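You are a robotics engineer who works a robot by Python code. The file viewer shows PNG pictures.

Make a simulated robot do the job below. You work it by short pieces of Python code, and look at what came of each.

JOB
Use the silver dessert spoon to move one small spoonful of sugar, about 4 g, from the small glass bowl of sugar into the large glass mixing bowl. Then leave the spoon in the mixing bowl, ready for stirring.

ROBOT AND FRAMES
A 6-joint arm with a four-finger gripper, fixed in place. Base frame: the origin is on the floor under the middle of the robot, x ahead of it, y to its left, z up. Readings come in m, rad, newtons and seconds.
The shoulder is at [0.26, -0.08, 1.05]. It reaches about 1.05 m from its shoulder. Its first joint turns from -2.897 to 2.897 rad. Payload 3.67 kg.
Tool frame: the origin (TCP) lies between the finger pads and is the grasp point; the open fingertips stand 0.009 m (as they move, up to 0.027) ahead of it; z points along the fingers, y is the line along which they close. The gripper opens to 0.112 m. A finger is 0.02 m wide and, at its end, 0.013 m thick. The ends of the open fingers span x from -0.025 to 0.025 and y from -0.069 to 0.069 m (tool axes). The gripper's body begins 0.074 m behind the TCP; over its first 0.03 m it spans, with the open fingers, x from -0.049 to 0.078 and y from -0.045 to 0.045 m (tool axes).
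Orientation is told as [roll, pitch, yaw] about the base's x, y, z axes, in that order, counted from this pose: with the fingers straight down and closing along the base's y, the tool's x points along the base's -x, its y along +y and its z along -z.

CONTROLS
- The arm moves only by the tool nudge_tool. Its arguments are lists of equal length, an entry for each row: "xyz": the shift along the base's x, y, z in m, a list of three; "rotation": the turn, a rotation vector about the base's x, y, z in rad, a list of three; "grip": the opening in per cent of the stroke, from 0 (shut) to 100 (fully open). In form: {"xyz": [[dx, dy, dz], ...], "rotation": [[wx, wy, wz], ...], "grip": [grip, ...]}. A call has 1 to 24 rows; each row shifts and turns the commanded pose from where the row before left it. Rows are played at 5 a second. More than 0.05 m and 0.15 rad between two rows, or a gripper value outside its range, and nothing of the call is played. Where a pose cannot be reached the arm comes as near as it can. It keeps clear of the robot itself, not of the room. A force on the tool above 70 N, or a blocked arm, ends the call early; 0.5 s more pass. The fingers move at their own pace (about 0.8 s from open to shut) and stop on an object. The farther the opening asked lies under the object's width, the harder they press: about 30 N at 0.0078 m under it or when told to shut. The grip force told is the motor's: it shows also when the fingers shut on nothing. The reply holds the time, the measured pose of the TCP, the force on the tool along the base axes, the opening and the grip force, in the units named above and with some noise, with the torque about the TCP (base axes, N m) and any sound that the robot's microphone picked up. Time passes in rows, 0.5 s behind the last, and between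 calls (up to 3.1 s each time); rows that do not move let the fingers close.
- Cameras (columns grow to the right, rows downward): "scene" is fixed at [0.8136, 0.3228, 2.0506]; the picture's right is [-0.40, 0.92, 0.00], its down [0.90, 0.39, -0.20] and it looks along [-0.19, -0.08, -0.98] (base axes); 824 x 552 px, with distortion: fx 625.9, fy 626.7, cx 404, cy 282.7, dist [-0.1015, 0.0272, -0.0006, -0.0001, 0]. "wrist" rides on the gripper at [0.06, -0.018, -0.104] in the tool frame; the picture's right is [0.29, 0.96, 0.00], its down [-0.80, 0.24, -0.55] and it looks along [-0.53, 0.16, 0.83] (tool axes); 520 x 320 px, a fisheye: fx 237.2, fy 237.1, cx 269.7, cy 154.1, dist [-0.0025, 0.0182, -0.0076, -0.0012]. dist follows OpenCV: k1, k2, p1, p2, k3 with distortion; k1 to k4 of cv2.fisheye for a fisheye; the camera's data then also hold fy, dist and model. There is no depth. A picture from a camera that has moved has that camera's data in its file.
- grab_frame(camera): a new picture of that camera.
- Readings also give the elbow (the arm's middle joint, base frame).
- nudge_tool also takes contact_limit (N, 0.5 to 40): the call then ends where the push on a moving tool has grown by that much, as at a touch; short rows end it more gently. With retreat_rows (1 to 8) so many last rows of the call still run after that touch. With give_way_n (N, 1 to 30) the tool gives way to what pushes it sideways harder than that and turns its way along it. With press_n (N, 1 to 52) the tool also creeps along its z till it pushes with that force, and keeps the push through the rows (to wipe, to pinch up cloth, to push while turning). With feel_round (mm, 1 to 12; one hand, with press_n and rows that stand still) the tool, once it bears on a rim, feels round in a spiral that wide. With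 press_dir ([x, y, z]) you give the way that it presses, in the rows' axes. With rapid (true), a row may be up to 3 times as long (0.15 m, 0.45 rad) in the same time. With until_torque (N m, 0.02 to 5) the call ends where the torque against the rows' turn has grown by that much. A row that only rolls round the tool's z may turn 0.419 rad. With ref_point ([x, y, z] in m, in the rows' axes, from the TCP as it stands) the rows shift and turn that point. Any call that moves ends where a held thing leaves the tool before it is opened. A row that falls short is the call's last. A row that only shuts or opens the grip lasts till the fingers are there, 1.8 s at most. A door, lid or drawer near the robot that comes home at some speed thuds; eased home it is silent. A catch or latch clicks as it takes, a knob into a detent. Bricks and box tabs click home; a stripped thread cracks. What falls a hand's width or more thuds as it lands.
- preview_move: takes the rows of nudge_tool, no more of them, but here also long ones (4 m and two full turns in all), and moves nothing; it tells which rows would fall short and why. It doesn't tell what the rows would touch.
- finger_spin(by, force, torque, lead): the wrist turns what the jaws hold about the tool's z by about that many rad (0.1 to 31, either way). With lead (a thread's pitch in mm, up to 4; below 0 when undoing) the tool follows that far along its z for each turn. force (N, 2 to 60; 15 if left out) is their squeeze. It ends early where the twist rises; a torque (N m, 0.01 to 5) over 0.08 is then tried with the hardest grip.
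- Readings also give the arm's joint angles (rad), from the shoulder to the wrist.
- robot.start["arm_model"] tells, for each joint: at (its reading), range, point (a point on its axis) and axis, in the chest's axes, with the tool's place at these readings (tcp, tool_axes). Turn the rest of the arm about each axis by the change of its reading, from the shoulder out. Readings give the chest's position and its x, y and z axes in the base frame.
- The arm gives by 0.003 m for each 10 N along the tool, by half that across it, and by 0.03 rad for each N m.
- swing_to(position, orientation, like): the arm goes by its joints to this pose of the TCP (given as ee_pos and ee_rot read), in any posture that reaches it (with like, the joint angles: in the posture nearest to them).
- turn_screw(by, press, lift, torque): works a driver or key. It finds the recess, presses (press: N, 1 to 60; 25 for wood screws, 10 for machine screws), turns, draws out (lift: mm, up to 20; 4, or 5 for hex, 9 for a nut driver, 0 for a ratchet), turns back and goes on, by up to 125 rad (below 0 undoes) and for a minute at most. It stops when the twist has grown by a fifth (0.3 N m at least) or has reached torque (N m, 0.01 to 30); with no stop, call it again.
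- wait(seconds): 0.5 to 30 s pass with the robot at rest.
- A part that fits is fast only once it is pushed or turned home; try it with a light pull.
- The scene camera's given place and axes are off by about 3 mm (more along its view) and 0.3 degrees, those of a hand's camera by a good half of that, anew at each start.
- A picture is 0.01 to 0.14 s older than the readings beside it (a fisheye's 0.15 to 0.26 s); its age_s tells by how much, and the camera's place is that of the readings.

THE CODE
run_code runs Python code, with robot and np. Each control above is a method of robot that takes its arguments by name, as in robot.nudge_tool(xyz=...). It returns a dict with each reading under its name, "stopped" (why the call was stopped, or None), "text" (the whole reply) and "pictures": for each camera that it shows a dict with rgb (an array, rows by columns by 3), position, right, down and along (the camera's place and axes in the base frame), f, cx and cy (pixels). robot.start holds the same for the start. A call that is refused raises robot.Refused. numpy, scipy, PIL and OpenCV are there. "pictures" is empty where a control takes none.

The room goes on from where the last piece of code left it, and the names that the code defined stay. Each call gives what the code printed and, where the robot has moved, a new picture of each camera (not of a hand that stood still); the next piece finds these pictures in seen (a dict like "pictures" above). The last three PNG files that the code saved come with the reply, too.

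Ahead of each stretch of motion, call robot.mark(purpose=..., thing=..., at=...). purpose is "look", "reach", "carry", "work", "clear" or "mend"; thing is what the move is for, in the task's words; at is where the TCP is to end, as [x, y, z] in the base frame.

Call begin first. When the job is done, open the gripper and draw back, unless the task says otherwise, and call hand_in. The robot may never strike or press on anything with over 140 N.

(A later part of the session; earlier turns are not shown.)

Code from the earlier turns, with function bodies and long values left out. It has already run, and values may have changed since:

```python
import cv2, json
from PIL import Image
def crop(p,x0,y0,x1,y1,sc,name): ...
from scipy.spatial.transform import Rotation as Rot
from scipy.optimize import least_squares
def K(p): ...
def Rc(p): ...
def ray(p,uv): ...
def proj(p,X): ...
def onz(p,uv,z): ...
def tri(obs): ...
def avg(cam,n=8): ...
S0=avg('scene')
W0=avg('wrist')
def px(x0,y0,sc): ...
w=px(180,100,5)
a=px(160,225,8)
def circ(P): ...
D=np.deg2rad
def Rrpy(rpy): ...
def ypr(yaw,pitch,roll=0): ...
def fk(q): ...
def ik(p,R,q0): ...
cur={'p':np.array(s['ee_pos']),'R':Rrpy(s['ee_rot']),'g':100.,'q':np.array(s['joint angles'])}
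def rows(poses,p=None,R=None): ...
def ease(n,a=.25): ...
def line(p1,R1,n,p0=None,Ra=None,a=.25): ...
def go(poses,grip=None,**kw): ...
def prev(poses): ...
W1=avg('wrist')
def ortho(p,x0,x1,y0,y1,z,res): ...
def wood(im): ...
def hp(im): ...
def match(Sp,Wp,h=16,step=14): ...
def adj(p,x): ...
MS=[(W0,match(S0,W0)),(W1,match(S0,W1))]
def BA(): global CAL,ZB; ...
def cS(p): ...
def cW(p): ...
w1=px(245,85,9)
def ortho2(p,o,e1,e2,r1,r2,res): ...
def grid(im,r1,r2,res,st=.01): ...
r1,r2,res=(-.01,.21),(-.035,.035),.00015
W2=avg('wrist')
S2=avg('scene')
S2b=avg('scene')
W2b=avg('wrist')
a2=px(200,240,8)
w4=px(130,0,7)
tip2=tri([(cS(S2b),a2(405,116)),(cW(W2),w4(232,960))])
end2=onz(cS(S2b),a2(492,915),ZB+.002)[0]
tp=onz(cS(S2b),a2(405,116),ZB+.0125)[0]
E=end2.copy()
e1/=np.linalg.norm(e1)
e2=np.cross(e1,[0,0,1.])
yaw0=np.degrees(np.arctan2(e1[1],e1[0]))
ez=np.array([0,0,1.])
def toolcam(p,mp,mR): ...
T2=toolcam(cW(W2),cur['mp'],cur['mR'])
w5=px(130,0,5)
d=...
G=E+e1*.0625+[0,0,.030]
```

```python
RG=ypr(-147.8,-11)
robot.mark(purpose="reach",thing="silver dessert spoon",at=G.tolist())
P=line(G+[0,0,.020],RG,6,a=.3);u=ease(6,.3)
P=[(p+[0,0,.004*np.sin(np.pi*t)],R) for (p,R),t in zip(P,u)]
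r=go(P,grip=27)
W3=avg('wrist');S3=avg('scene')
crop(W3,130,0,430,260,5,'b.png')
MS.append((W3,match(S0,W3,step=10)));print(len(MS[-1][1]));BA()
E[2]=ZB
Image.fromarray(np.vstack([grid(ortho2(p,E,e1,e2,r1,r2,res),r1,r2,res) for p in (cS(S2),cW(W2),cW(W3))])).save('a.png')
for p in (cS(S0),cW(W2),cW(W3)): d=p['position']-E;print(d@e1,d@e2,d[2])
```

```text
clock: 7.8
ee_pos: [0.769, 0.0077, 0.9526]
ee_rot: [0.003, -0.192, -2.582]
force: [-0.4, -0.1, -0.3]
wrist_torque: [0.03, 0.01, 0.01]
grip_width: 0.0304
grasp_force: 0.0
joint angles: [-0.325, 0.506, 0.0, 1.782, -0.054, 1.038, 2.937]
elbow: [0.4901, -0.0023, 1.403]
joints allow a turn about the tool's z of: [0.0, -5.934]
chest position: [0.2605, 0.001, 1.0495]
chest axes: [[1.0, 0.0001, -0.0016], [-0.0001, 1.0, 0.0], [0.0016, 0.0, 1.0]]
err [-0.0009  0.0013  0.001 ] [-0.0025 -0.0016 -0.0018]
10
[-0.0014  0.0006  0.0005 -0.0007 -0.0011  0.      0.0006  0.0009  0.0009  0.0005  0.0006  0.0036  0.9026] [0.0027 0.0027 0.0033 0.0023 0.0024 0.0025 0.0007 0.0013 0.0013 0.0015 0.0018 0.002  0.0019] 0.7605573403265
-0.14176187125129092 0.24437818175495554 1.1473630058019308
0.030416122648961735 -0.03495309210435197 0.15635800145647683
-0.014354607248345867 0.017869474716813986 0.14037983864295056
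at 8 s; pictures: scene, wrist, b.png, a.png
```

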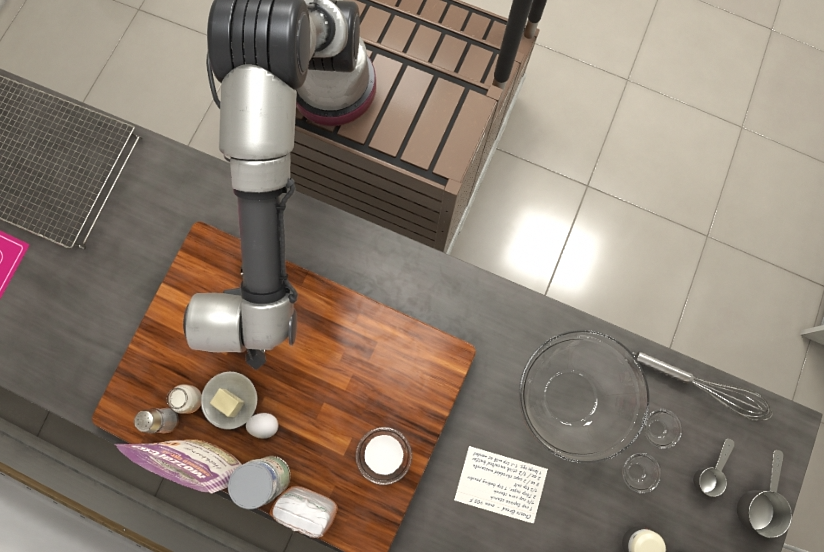

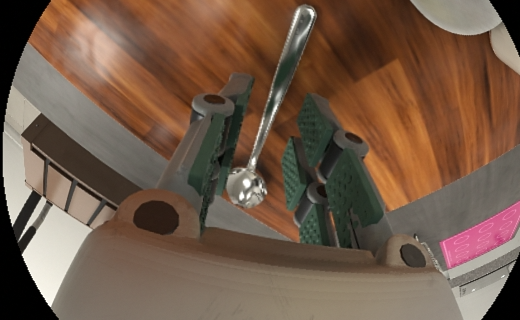

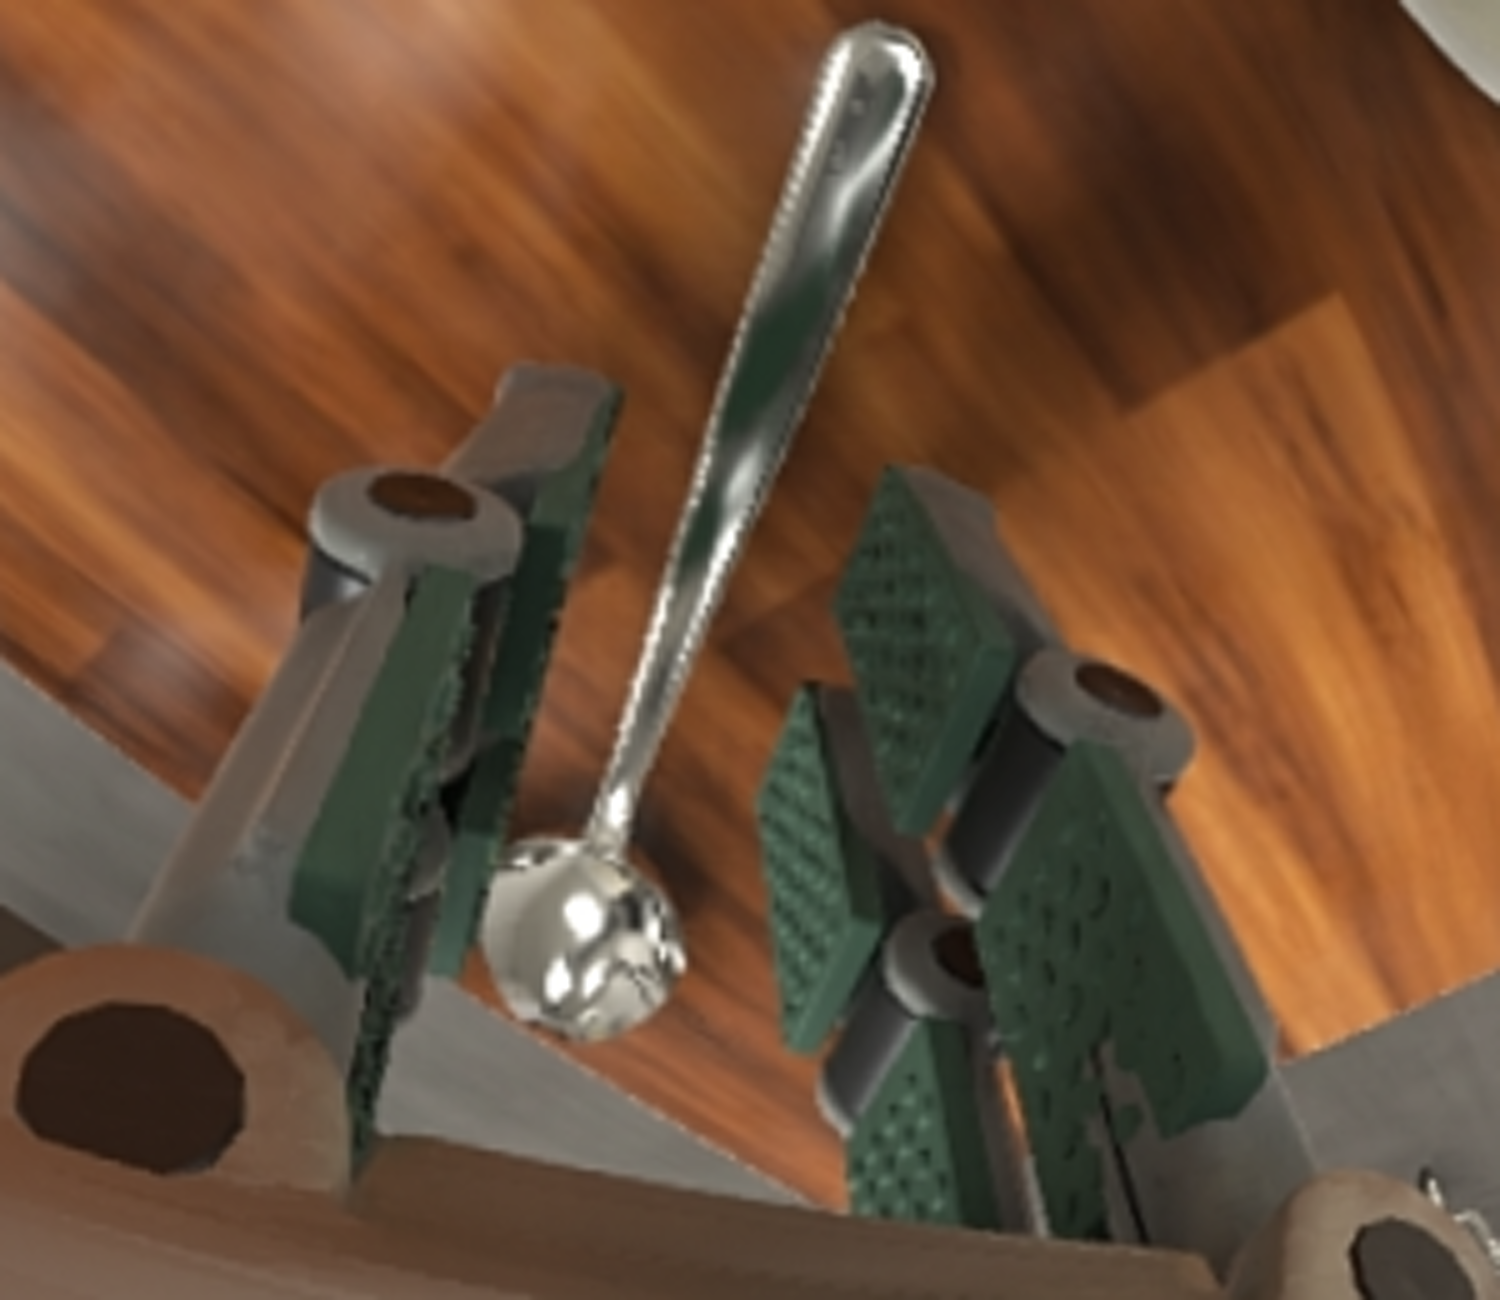

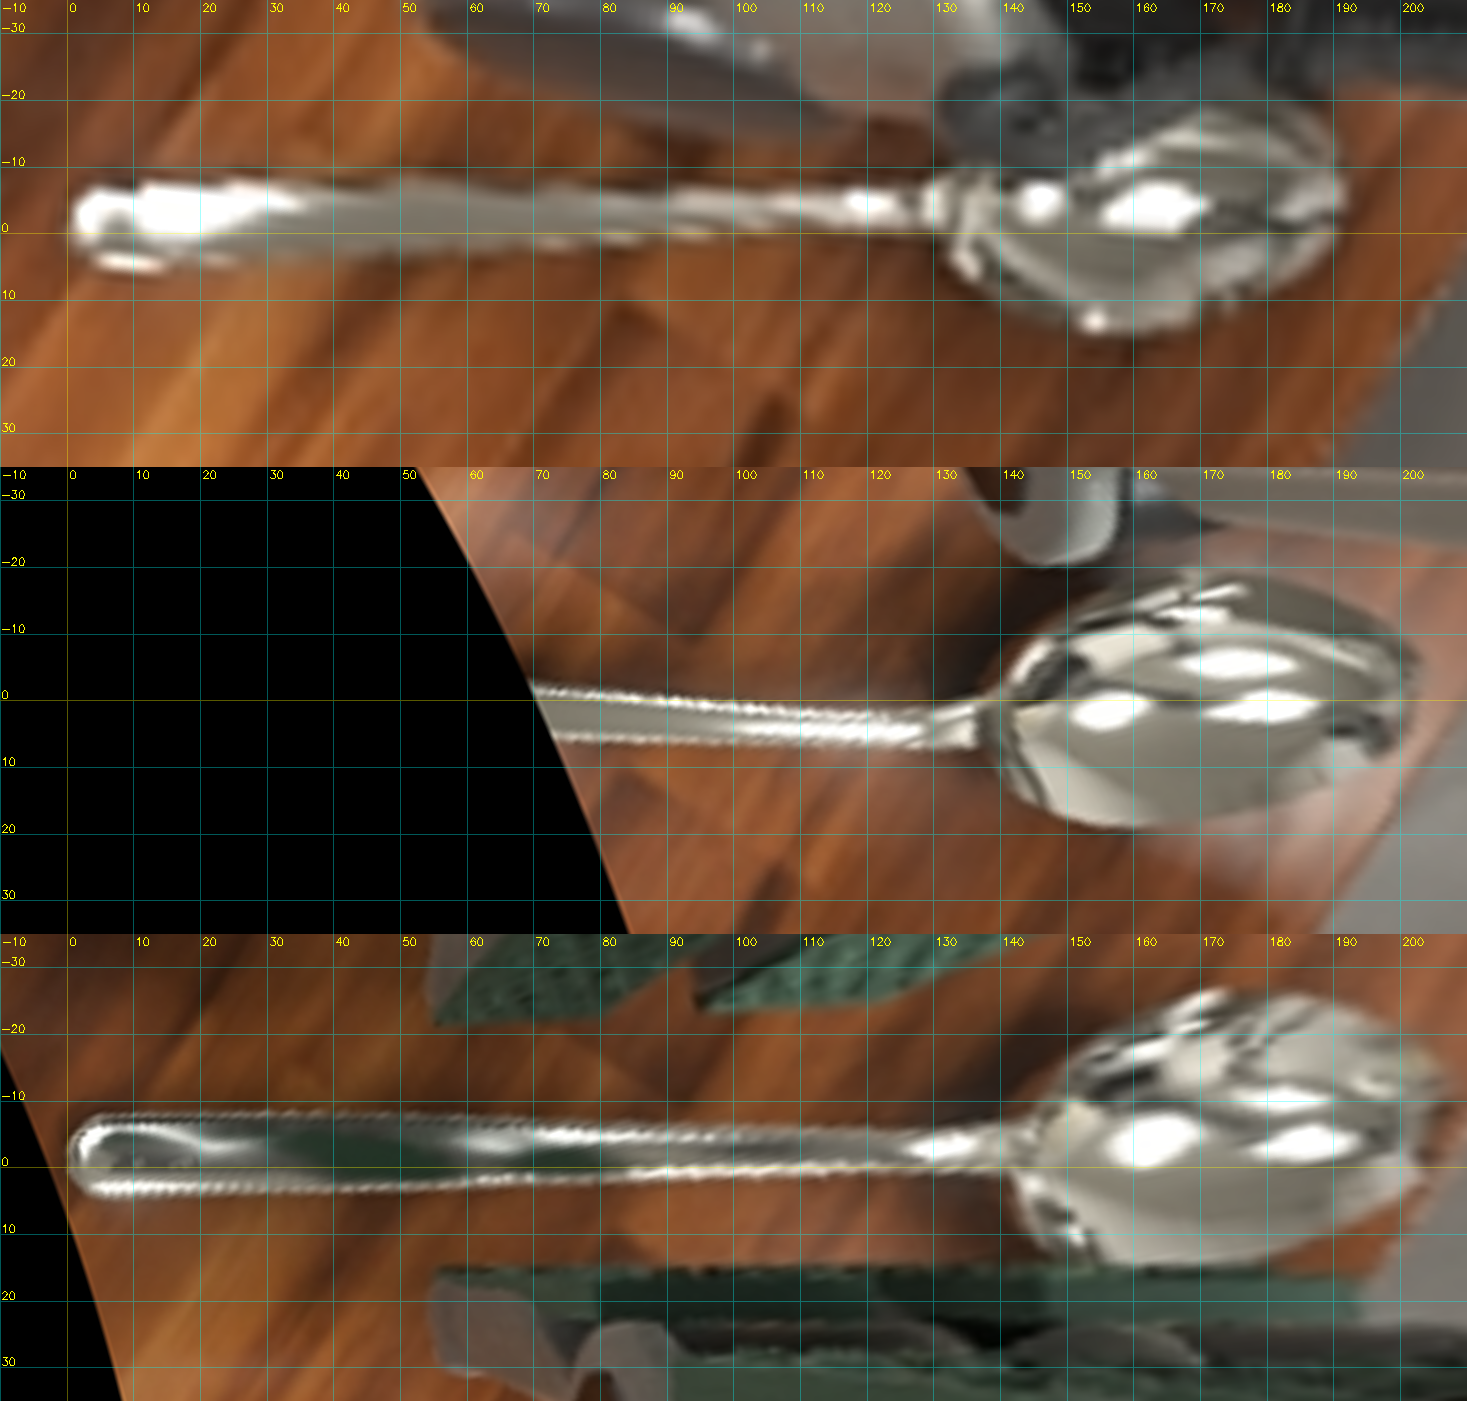

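```python
def o2uv(p,pts,y0): 
    pts=np.array(pts,float);return proj(p,E+np.outer(r1[0]+pts[:,0]*res,e1)+np.outer(r2[0]+(pts[:,1]-y0)*res,e2))
oS=o2uv(cS(S2),[(955,270),(1000,305),(1050,326),(1110,336),(1170,331),(1240,312),(1300,278),(1338,235),(1347,190),(1333,150),(1290,120),(1240,108)],0)
o2=o2uv(cW(W2),[(1020,670),(1070,625),(1130,590),(1200,571),(1270,575),(1340,595),(1395,625),(1422,670),(1410,735),(1370,767),(1300,795),(1220,820),(1150,828),(1080,820),(1025,795),(1000,760)],467)
o3=o2uv(cW(W3),[(1040,1100),(1090,1050),(1150,1012),(1220,990),(1300,992),(1370,1012),(1425,1045),(1448,1090),(1420,1180),(1370,1215),(1300,1245),(1230,1262),(1060,1250),(1020,1205)],934)
def BA():
    global CAL,ZB
    def f(x):
        r=[x[:3]/[.003,.003,.005],x[3:6]/D(.3),x[6:9]/.0017,x[9:12]/D(.17),x[13:]/np.tile([.0006]*3+[.003]*3,len(MS))]
        Sa=adj(S0,x[:6])
        for k,(Wp,M) in enumerate(MS):
            Wa=adj(Wp,x[6:12]+x[13+6*k:19+6*k]); r.append(((onz(Sa,M[:,0],x[12])-onz(Wa,M[:,1],x[12]))[:,:2]/.0005).ravel())
        return np.concatenate(r)
    x=np.zeros(13+6*len(MS));x[12]=.902
    o=least_squares(f,x,loss='soft_l1',f_scale=2,x_scale=.001);o=least_squares(f,o.x,loss='cauchy',f_scale=2,x_scale=.001);CAL=o.x;ZB=o.x[12]
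    print(o.x[:13],np.sqrt(np.diag(np.linalg.inv(o.jac.T@o.jac)))[12],np.sqrt(np.mean(o.fun[13+6*len(MS):]**2)));print(o.x[13:].reshape(-1,6));print(np.round(o.fun[-2*len(MS[-1][1]):],1))
BA()
def egg(x,n=400):
    t=np.linspace(0,2*np.pi,n);a_,b_,k=x[6:9]
    P=np.c_[a_*np.cos(t),b_*np.sin(t)*(1-k*np.cos(t)),0*t]
    return P@Rot.from_euler('xyz',x[3:6]).as_matrix().T+x[:3]
def pdist(C,uv):
    A=C[:-1];B=C[1:]-A;d=uv[:,None]-A;t=np.clip((d*B).sum(2)/np.maximum((B*B).sum(1),1e-12),0,1);e=d-t[...,None]*B;n=np.linalg.norm(e,axis=2);i=n.argmin(1);k=np.arange(len(uv))
    return n[k,i]*np.sign(B[i,0]*e[k,i,1]-B[i,1]*e[k,i,0])
def fitegg(obs,x0):
    o=least_squares(lambda x:np.concatenate([pdist(proj(p,egg(x)),uv) for p,uv in obs]),x0,x_scale=[.001]*3+[.03]*3+[.001,.001,.05])
    print(o.x[:3],np.degrees(o.x[3:6]),o.x[6:],np.sqrt(np.mean(o.fun**2)),np.sqrt(np.diag(np.linalg.inv(o.jac.T@o.jac)))*.4);return o.x
xe=fitegg([(cS(S2),oS),(cW(W2),o2),(cW(W3),o3)],np.r_[E+e1*.16+[0,0,.012],0,0,D(yaw0),.029,.019,.1])
print((xe[:3]-E)@e1,(xe[:3]-E)@e2,xe[2]-ZB)
oS0=np.array([a(*q) for q in [(300,148),(350,160),(392,205),(415,270),(410,325),(310,372),(268,335),(245,275),(248,205),(270,162)]])
oW1=np.array([w1(*q) for q in [(76,380),(110,310),(190,255),(270,222),(350,216),(420,240),(475,285),(480,365),(430,415),(350,448),(260,460),(170,452),(105,428)]])
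oW0=np.array([w(*q) for q in [(210,264),(245,270),(280,293),(302,330),(300,360),(260,381),(225,362),(200,325),(191,290)]])
xe0=fitegg([(cS(S0),oS0),(cW(W1),oW1),(cW(W0),oW0)],np.r_[.706,-.145,.915,0,0,D(-134),.029,.019,.1])
```

```text
[-0.0013  0.0007  0.0001 -0.0003 -0.0008 -0.0015  0.0005  0.0006  0.0005  0.0002  0.0006  0.0015  0.9018] 0.0021431640385066357 1.0522040383726343
[[-0.0001  0.0001  0.      0.0011 -0.0001  0.0004]
 [ 0.0001 -0.     -0.0004 -0.0001 -0.0002  0.0011]
 [ 0.0005 -0.0001  0.0002  0.0001  0.0026  0.0009]
 [-0.0004  0.0001  0.0003 -0.0009 -0.0013 -0.0009]]
[-0.6 -0.9 -0.6 -0.6 -0.1 11.   0.2  0.3  0.1 -0.   0.  -0.   0.4  0.5  0.2  0.2  0.1 -0.1 -0.4  0.1]
[ 0.6881 -0.0468  0.9145] [  17.9585    1.0353 -148.5882] [0.0297 0.0196 0.1573] 0.5862080832990033 [0.0003 0.0002 0.0003 0.0155 0.0163 0.0153 0.0004 0.0002 0.0198]
0.16009700473389646 -0.00200108782650267 0.012755588868356815
[ 0.7071 -0.1449  0.9159] [  -0.0721    2.385  -132.4879] [0.0297 0.0194 0.1178] 0.3268638013395829 [0.0003 0.0003 0.0006 0.0463 0.0266 0.0282 0.0003 0.0005 0.0295]
at 8 s; pictures: none, as the robot has not moved
```

```python
r=robot.wait(seconds=0.7);print(r['text'])
W3b=avg('wrist')
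d=np.abs(W3b['rgb'].astype(int)-W3['rgb']);print(d[0:215,220:320].max())
print(W3b['position'],W3['position'],W3b['along'],W3['along'])
Image.fromarray(np.hstack([cv2.resize(p['rgb'][0:215,215:325],None,fx=6,fy=6,interpolation=cv2.INTER_CUBIC) for p in (W3,W3b)])).save('a.png')
```

```text
clock: 8.5
ee_pos: [0.7683, 0.007, 0.9527]
ee_rot: [0.0, -0.194, -2.577]
force: [-0.8, 0.7, -0.2]
mean force: [0.22, 0.17, -0.16]
wrist_torque: [-0.04, 0.0, -0.01]
grip_width: 0.0304
grasp_force: 0.1
joint angles: [-0.326, 0.506, 0.0, 1.782, -0.054, 1.044, 2.936]
elbow: [0.4901, -0.0023, 1.403]
chest position: [0.2605, 0.001, 1.0495]
chest axes: [[1.0, 0.0, -0.0016], [0.0, 1.0, 0.0], [0.0016, 0.0, 1.0]]
135
[0.8255 0.0646 1.0436] [0.8264 0.0634 1.043 ] [-0.4912 -0.5004 -0.7129] [-0.4909 -0.4971 -0.7156]
at 8 s; pictures: scene, wrist, a.png
```

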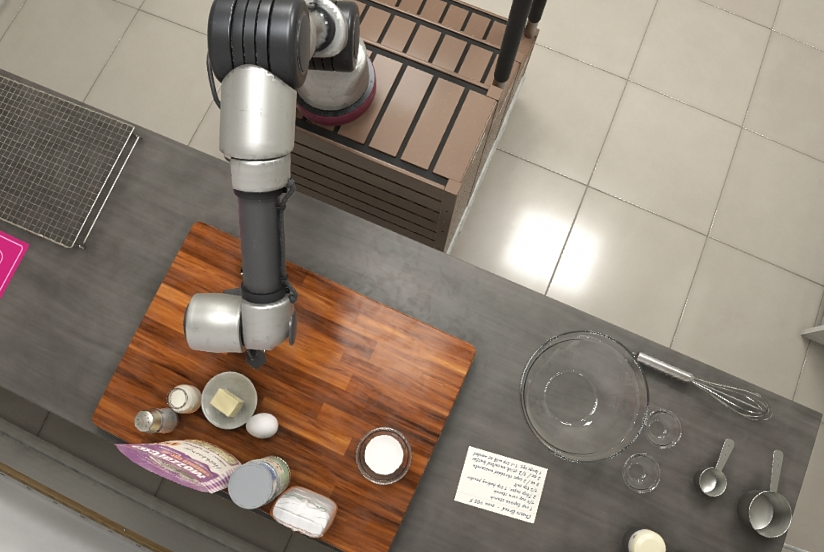

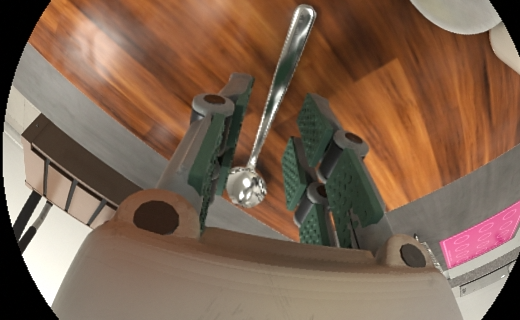

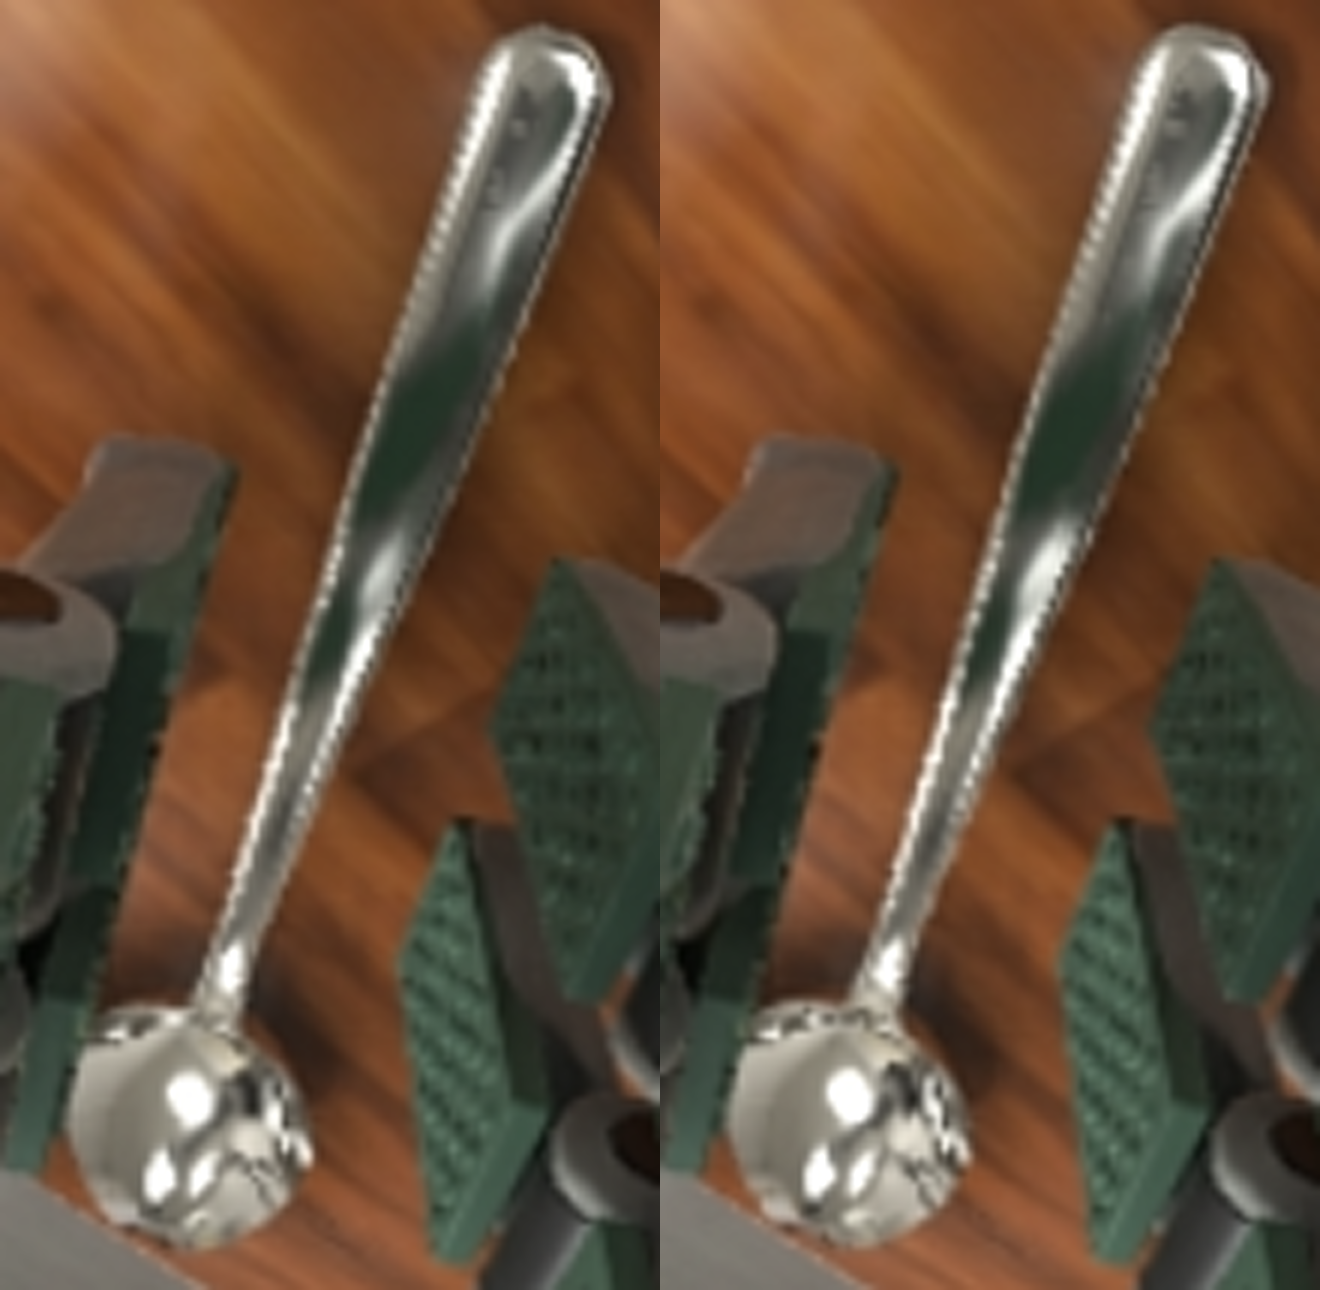

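```python
ft=np.array([0,0,.025])
F=cur['p']+cur['R']@ft+e1*.003-e2*.0013
for y in (-148,-147,-146): print(y,ik(G,ypr(y,-11,5),cur['q']))
yy=[y for y in (-148,-147.5,-147,-146.5,-146,-145) if ik(G,ypr(y,-11,5),cur['q'])[0][6]<2.95][0]
RG=ypr(yy,-11,5);G=F-RG@ft;G[2]=.9375;print(yy,G)
P=line(G,RG,4,a=.2)+[(G-[0,0,.001*k],RG) for k in range(1,11)]
r=go(P,grip=19,contact_limit=3)
W4=avg('wrist');crop(W4,130,0,430,260,5,'b.png')
```

```text
-148 (array([-0.3574,  0.5318,  0.    ,  1.8336, -0.1509,  0.9534,  3.0304]), np.float64(2.826602681129595e-10))
-147 (array([-0.3585,  0.5306,  0.    ,  1.8363, -0.1547,  0.9501,  3.0168]), np.float64(2.670619713536713e-10))
-146 (array([-0.3597,  0.5294,  0.    ,  1.8391, -0.1584,  0.9467,  3.0033]), np.float64(2.3787831630641577e-10))
Traceback (most recent call last):
  File "code16", line 5, in <module>
    yy=[y for y in (-148,-147.5,-147,-146.5,-146,-145) if ik(G,ypr(y,-11,5),cur['q'])[0][6]<2.95][0]
       ~~~~~~~~~~~~~~~~~~~~~~~~~~~~~~~~~~~~~~~~~~~~~~~~~~~~~~~~~~~~~~~~~~~~~~~~~~~~~~~~~~~~~~~~~~^^^
IndexError: list index out of range
at 8 s; pictures: none, as the robot has not moved
```

```python
RG=ypr(-148,-11,0);G=F-RG@ft;G[2]=.936;print(G,ik(G,RG,cur['q']))
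P=line(G,RG,4,a=.2)+[(G-[0,0,.001*k],RG) for k in range(1,11)]
r=go(P,grip=20,contact_limit=3)
W4=avg('wrist');crop(W4,130,0,430,260,5,'b.png')
```

```text
[0.7681 0.0037 0.936 ] (array([-0.3186,  0.5349,  0.    ,  1.7943, -0.053 ,  1.0005,  2.9345]), np.float64(2.408641050995011e-14))
clock: 11.3
ee_pos: [0.7671, 0.0045, 0.9319]
ee_rot: [0.0, -0.194, -2.577]
force: [-0.2, -0.2, 1.2]
wrist_torque: [0.0, 0.0, 0.02]
grip_width: 0.0224
grasp_force: 0.0
joint angles: [-0.323, 0.531, 0.0, 1.808, -0.056, 0.993, 2.936]
elbow: [0.4963, -0.0029, 1.3948]
joints allow a turn about the tool's z of: [0.0, -5.934]
chest position: [0.2605, 0.001, 1.0495]
chest axes: [[1.0, 0.0, -0.0016], [0.0, 1.0, 0.0], [0.0016, 0.0, 1.0]]
stopped in row 12: the force on the tool changed by as much as was asked; the commanded pose now lies on the row's line, as far along as the tool got
err [0. 0. 0.] [0. 0. 0.]
at 11 s; pictures: scene, wrist, b.png
```

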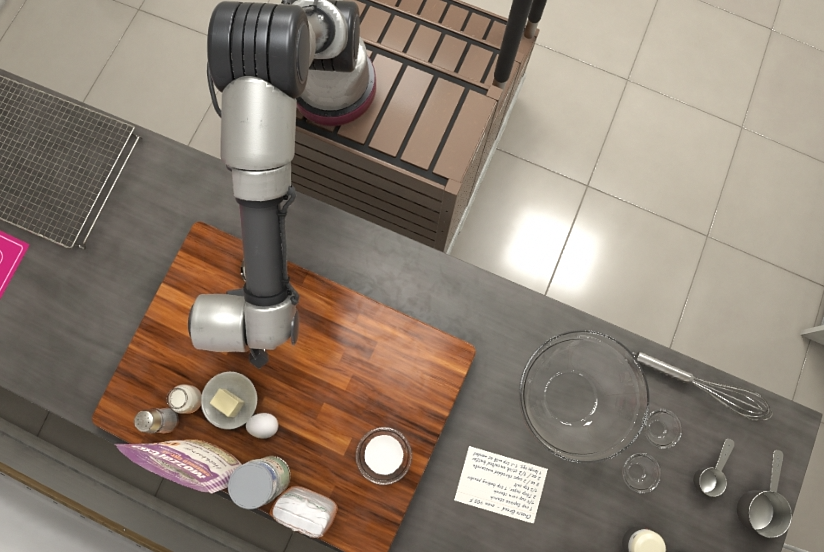

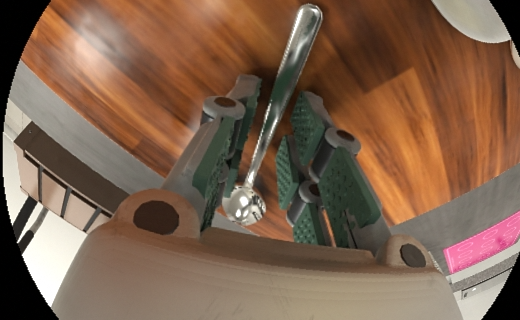

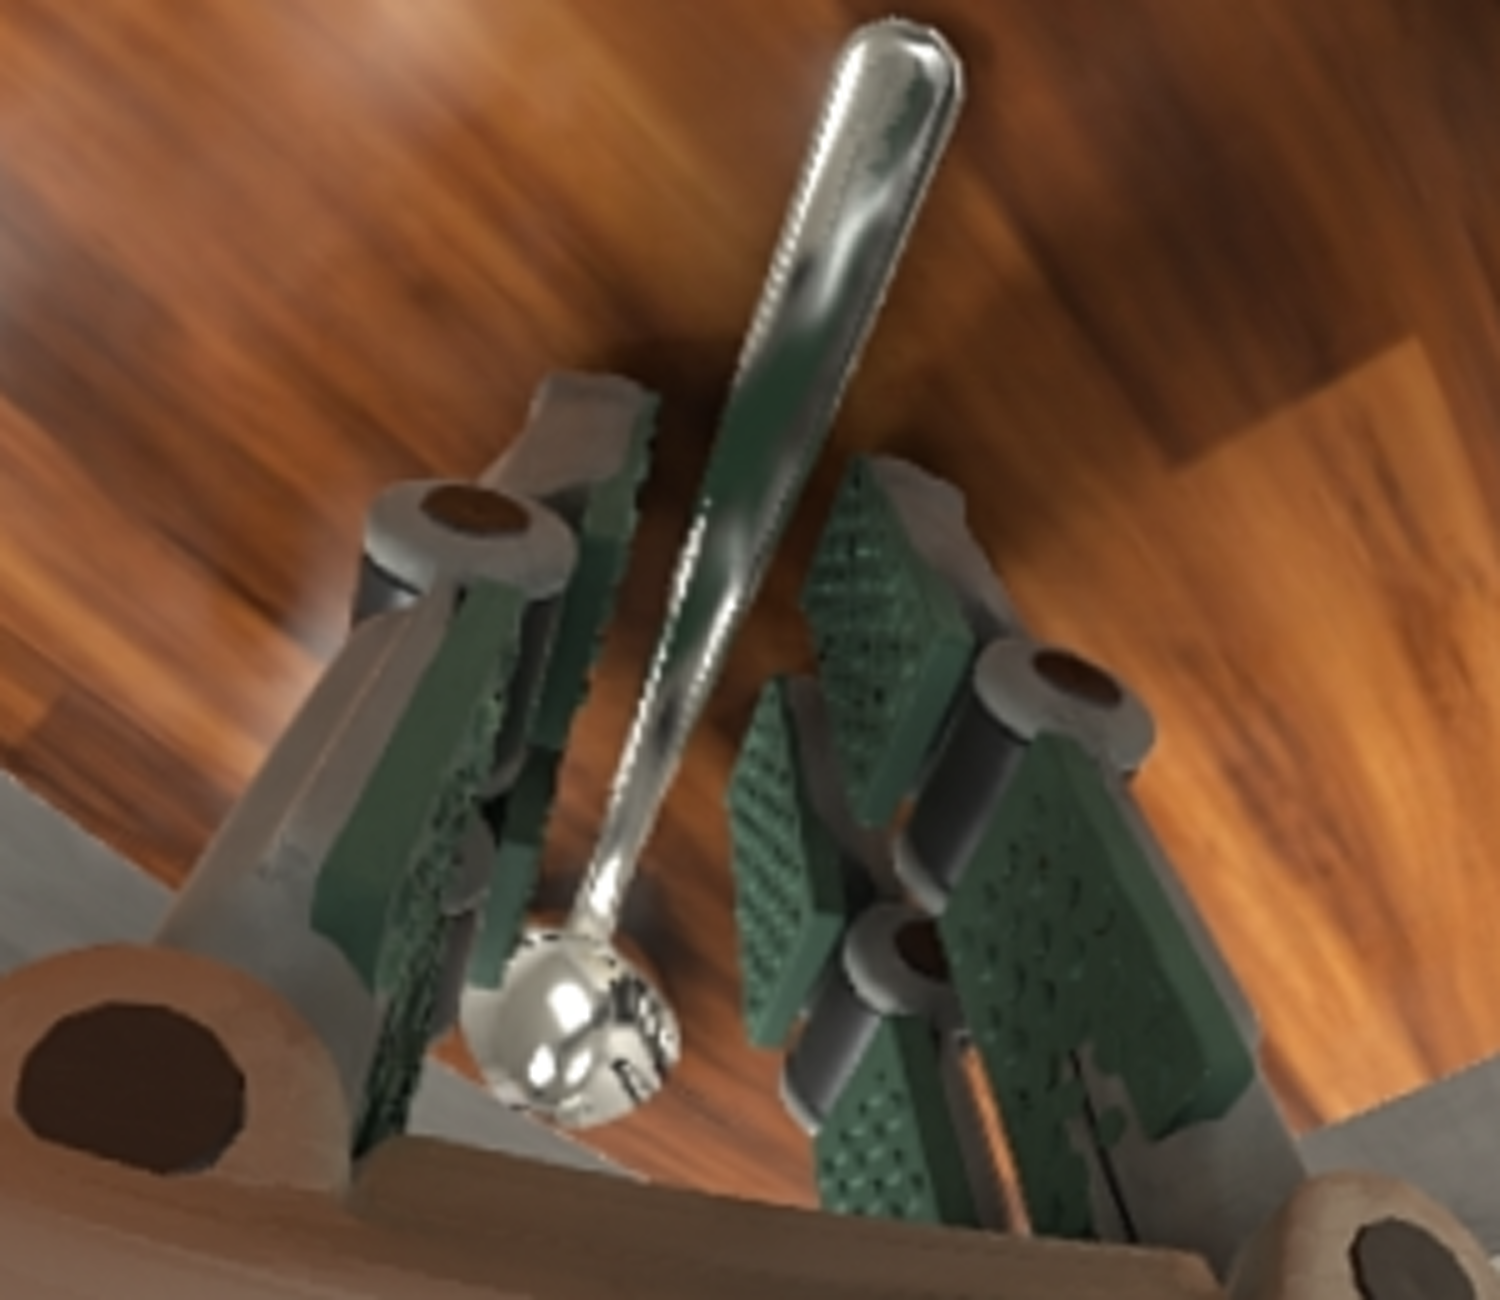

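```python
cur['p']=np.array([G[0],G[1],.9312]);cur['R']=RG
p=cur['p']+[0,0,.0005]
r=go([(p,RG)]*3,grip=[10,0,0])
W5=avg('wrist');crop(W5,130,0,430,260,5,'b.png')
```

```text
clock: 12.4
ee_pos: [0.7678, 0.0034, 0.9328]
ee_rot: [-0.002, -0.199, -2.578]
force: [0.0, -0.8, 0.9]
mean force: [-0.13, 0.54, 1.15]
wrist_torque: [0.01, -0.01, -0.01]
grip_width: 0.0109
grasp_force: 30.0
joint angles: [-0.321, 0.534, 0.0, 1.801, -0.056, 0.998, 2.934]
elbow: [0.499, -0.0016, 1.3938]
joints allow a turn about the tool's z of: [0.0, -5.934]
chest position: [0.2605, 0.001, 1.0495]
chest axes: [[1.0, 0.0, -0.0016], [0.0, 1.0, 0.0], [0.0016, 0.0, 1.0]]
err [-0.0003 -0.0003  0.0011] [-0.0021  0.007   0.0047]
at 12 s; pictures: scene, wrist, b.png
```

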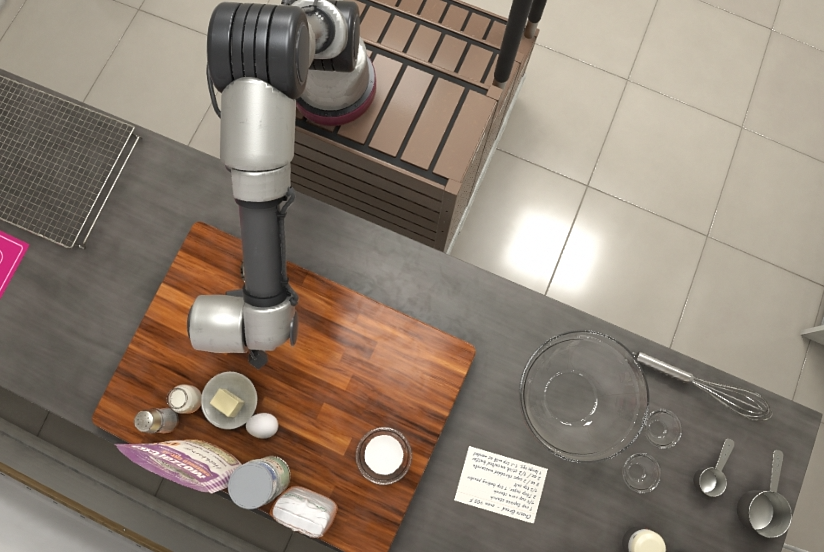

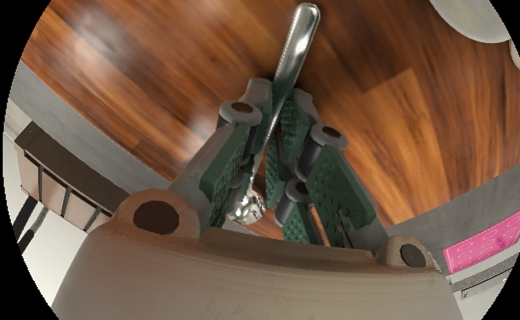

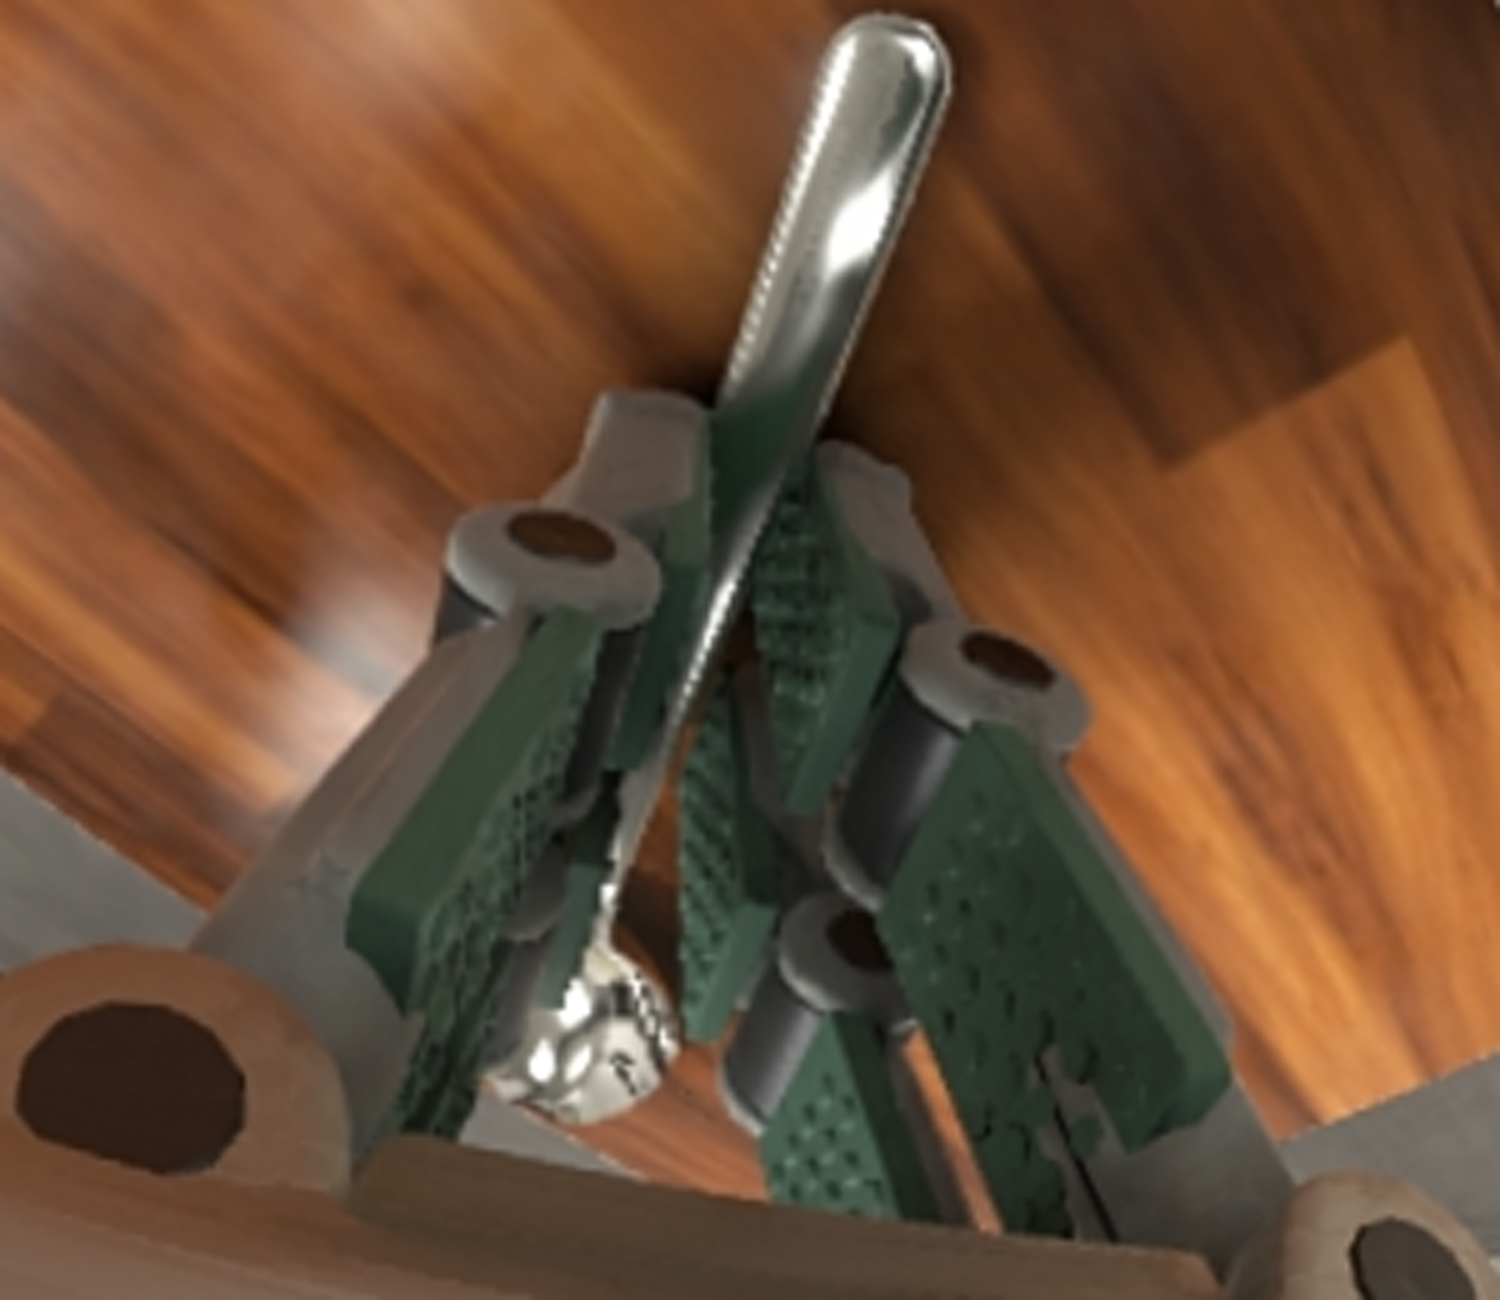

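```python
M5=(cur['mp'].copy(),cur['mR'].copy())
robot.mark(purpose="carry",thing="silver dessert spoon",at=[0.82,0.39,1.04])
r=go(line(cur['p']+[0,0.006,.035],ypr(-146,-11),4,a=.4),grip=0)
W6=avg('wrist');S6=avg('scene');M6=(cur['mp'].copy(),cur['mR'].copy())
Image.fromarray(np.hstack([cv2.resize(p['rgb'][0:240,205:335],None,fx=5,fy=5,interpolation=cv2.INTER_CUBIC) for p in (W5,W6)])).save('a.png')
```

```text
clock: 13.7
ee_pos: [0.7666, 0.0108, 0.9672]
ee_rot: [-0.002, -0.194, -2.552]
force: [0.4, 0.7, -0.5]
wrist_torque: [0.01, -0.01, 0.01]
grip_width: 0.0109
grasp_force: 30.1
joint angles: [-0.335, 0.483, 0.0, 1.777, -0.054, 1.07, 2.916]
elbow: [0.4762, -0.0058, 1.4081]
joints allow a turn about the tool's z of: [0.0, -5.934]
chest position: [0.2605, 0.001, 1.0495]
chest axes: [[1.0, 0.0, -0.0016], [0.0, 1.0, 0.0], [0.0016, 0.0, 1.0]]
err [-0.0015  0.0011  0.0005] [ 0.0005  0.0028 -0.0042]
at 14 s; pictures: scene, wrist, a.png
```

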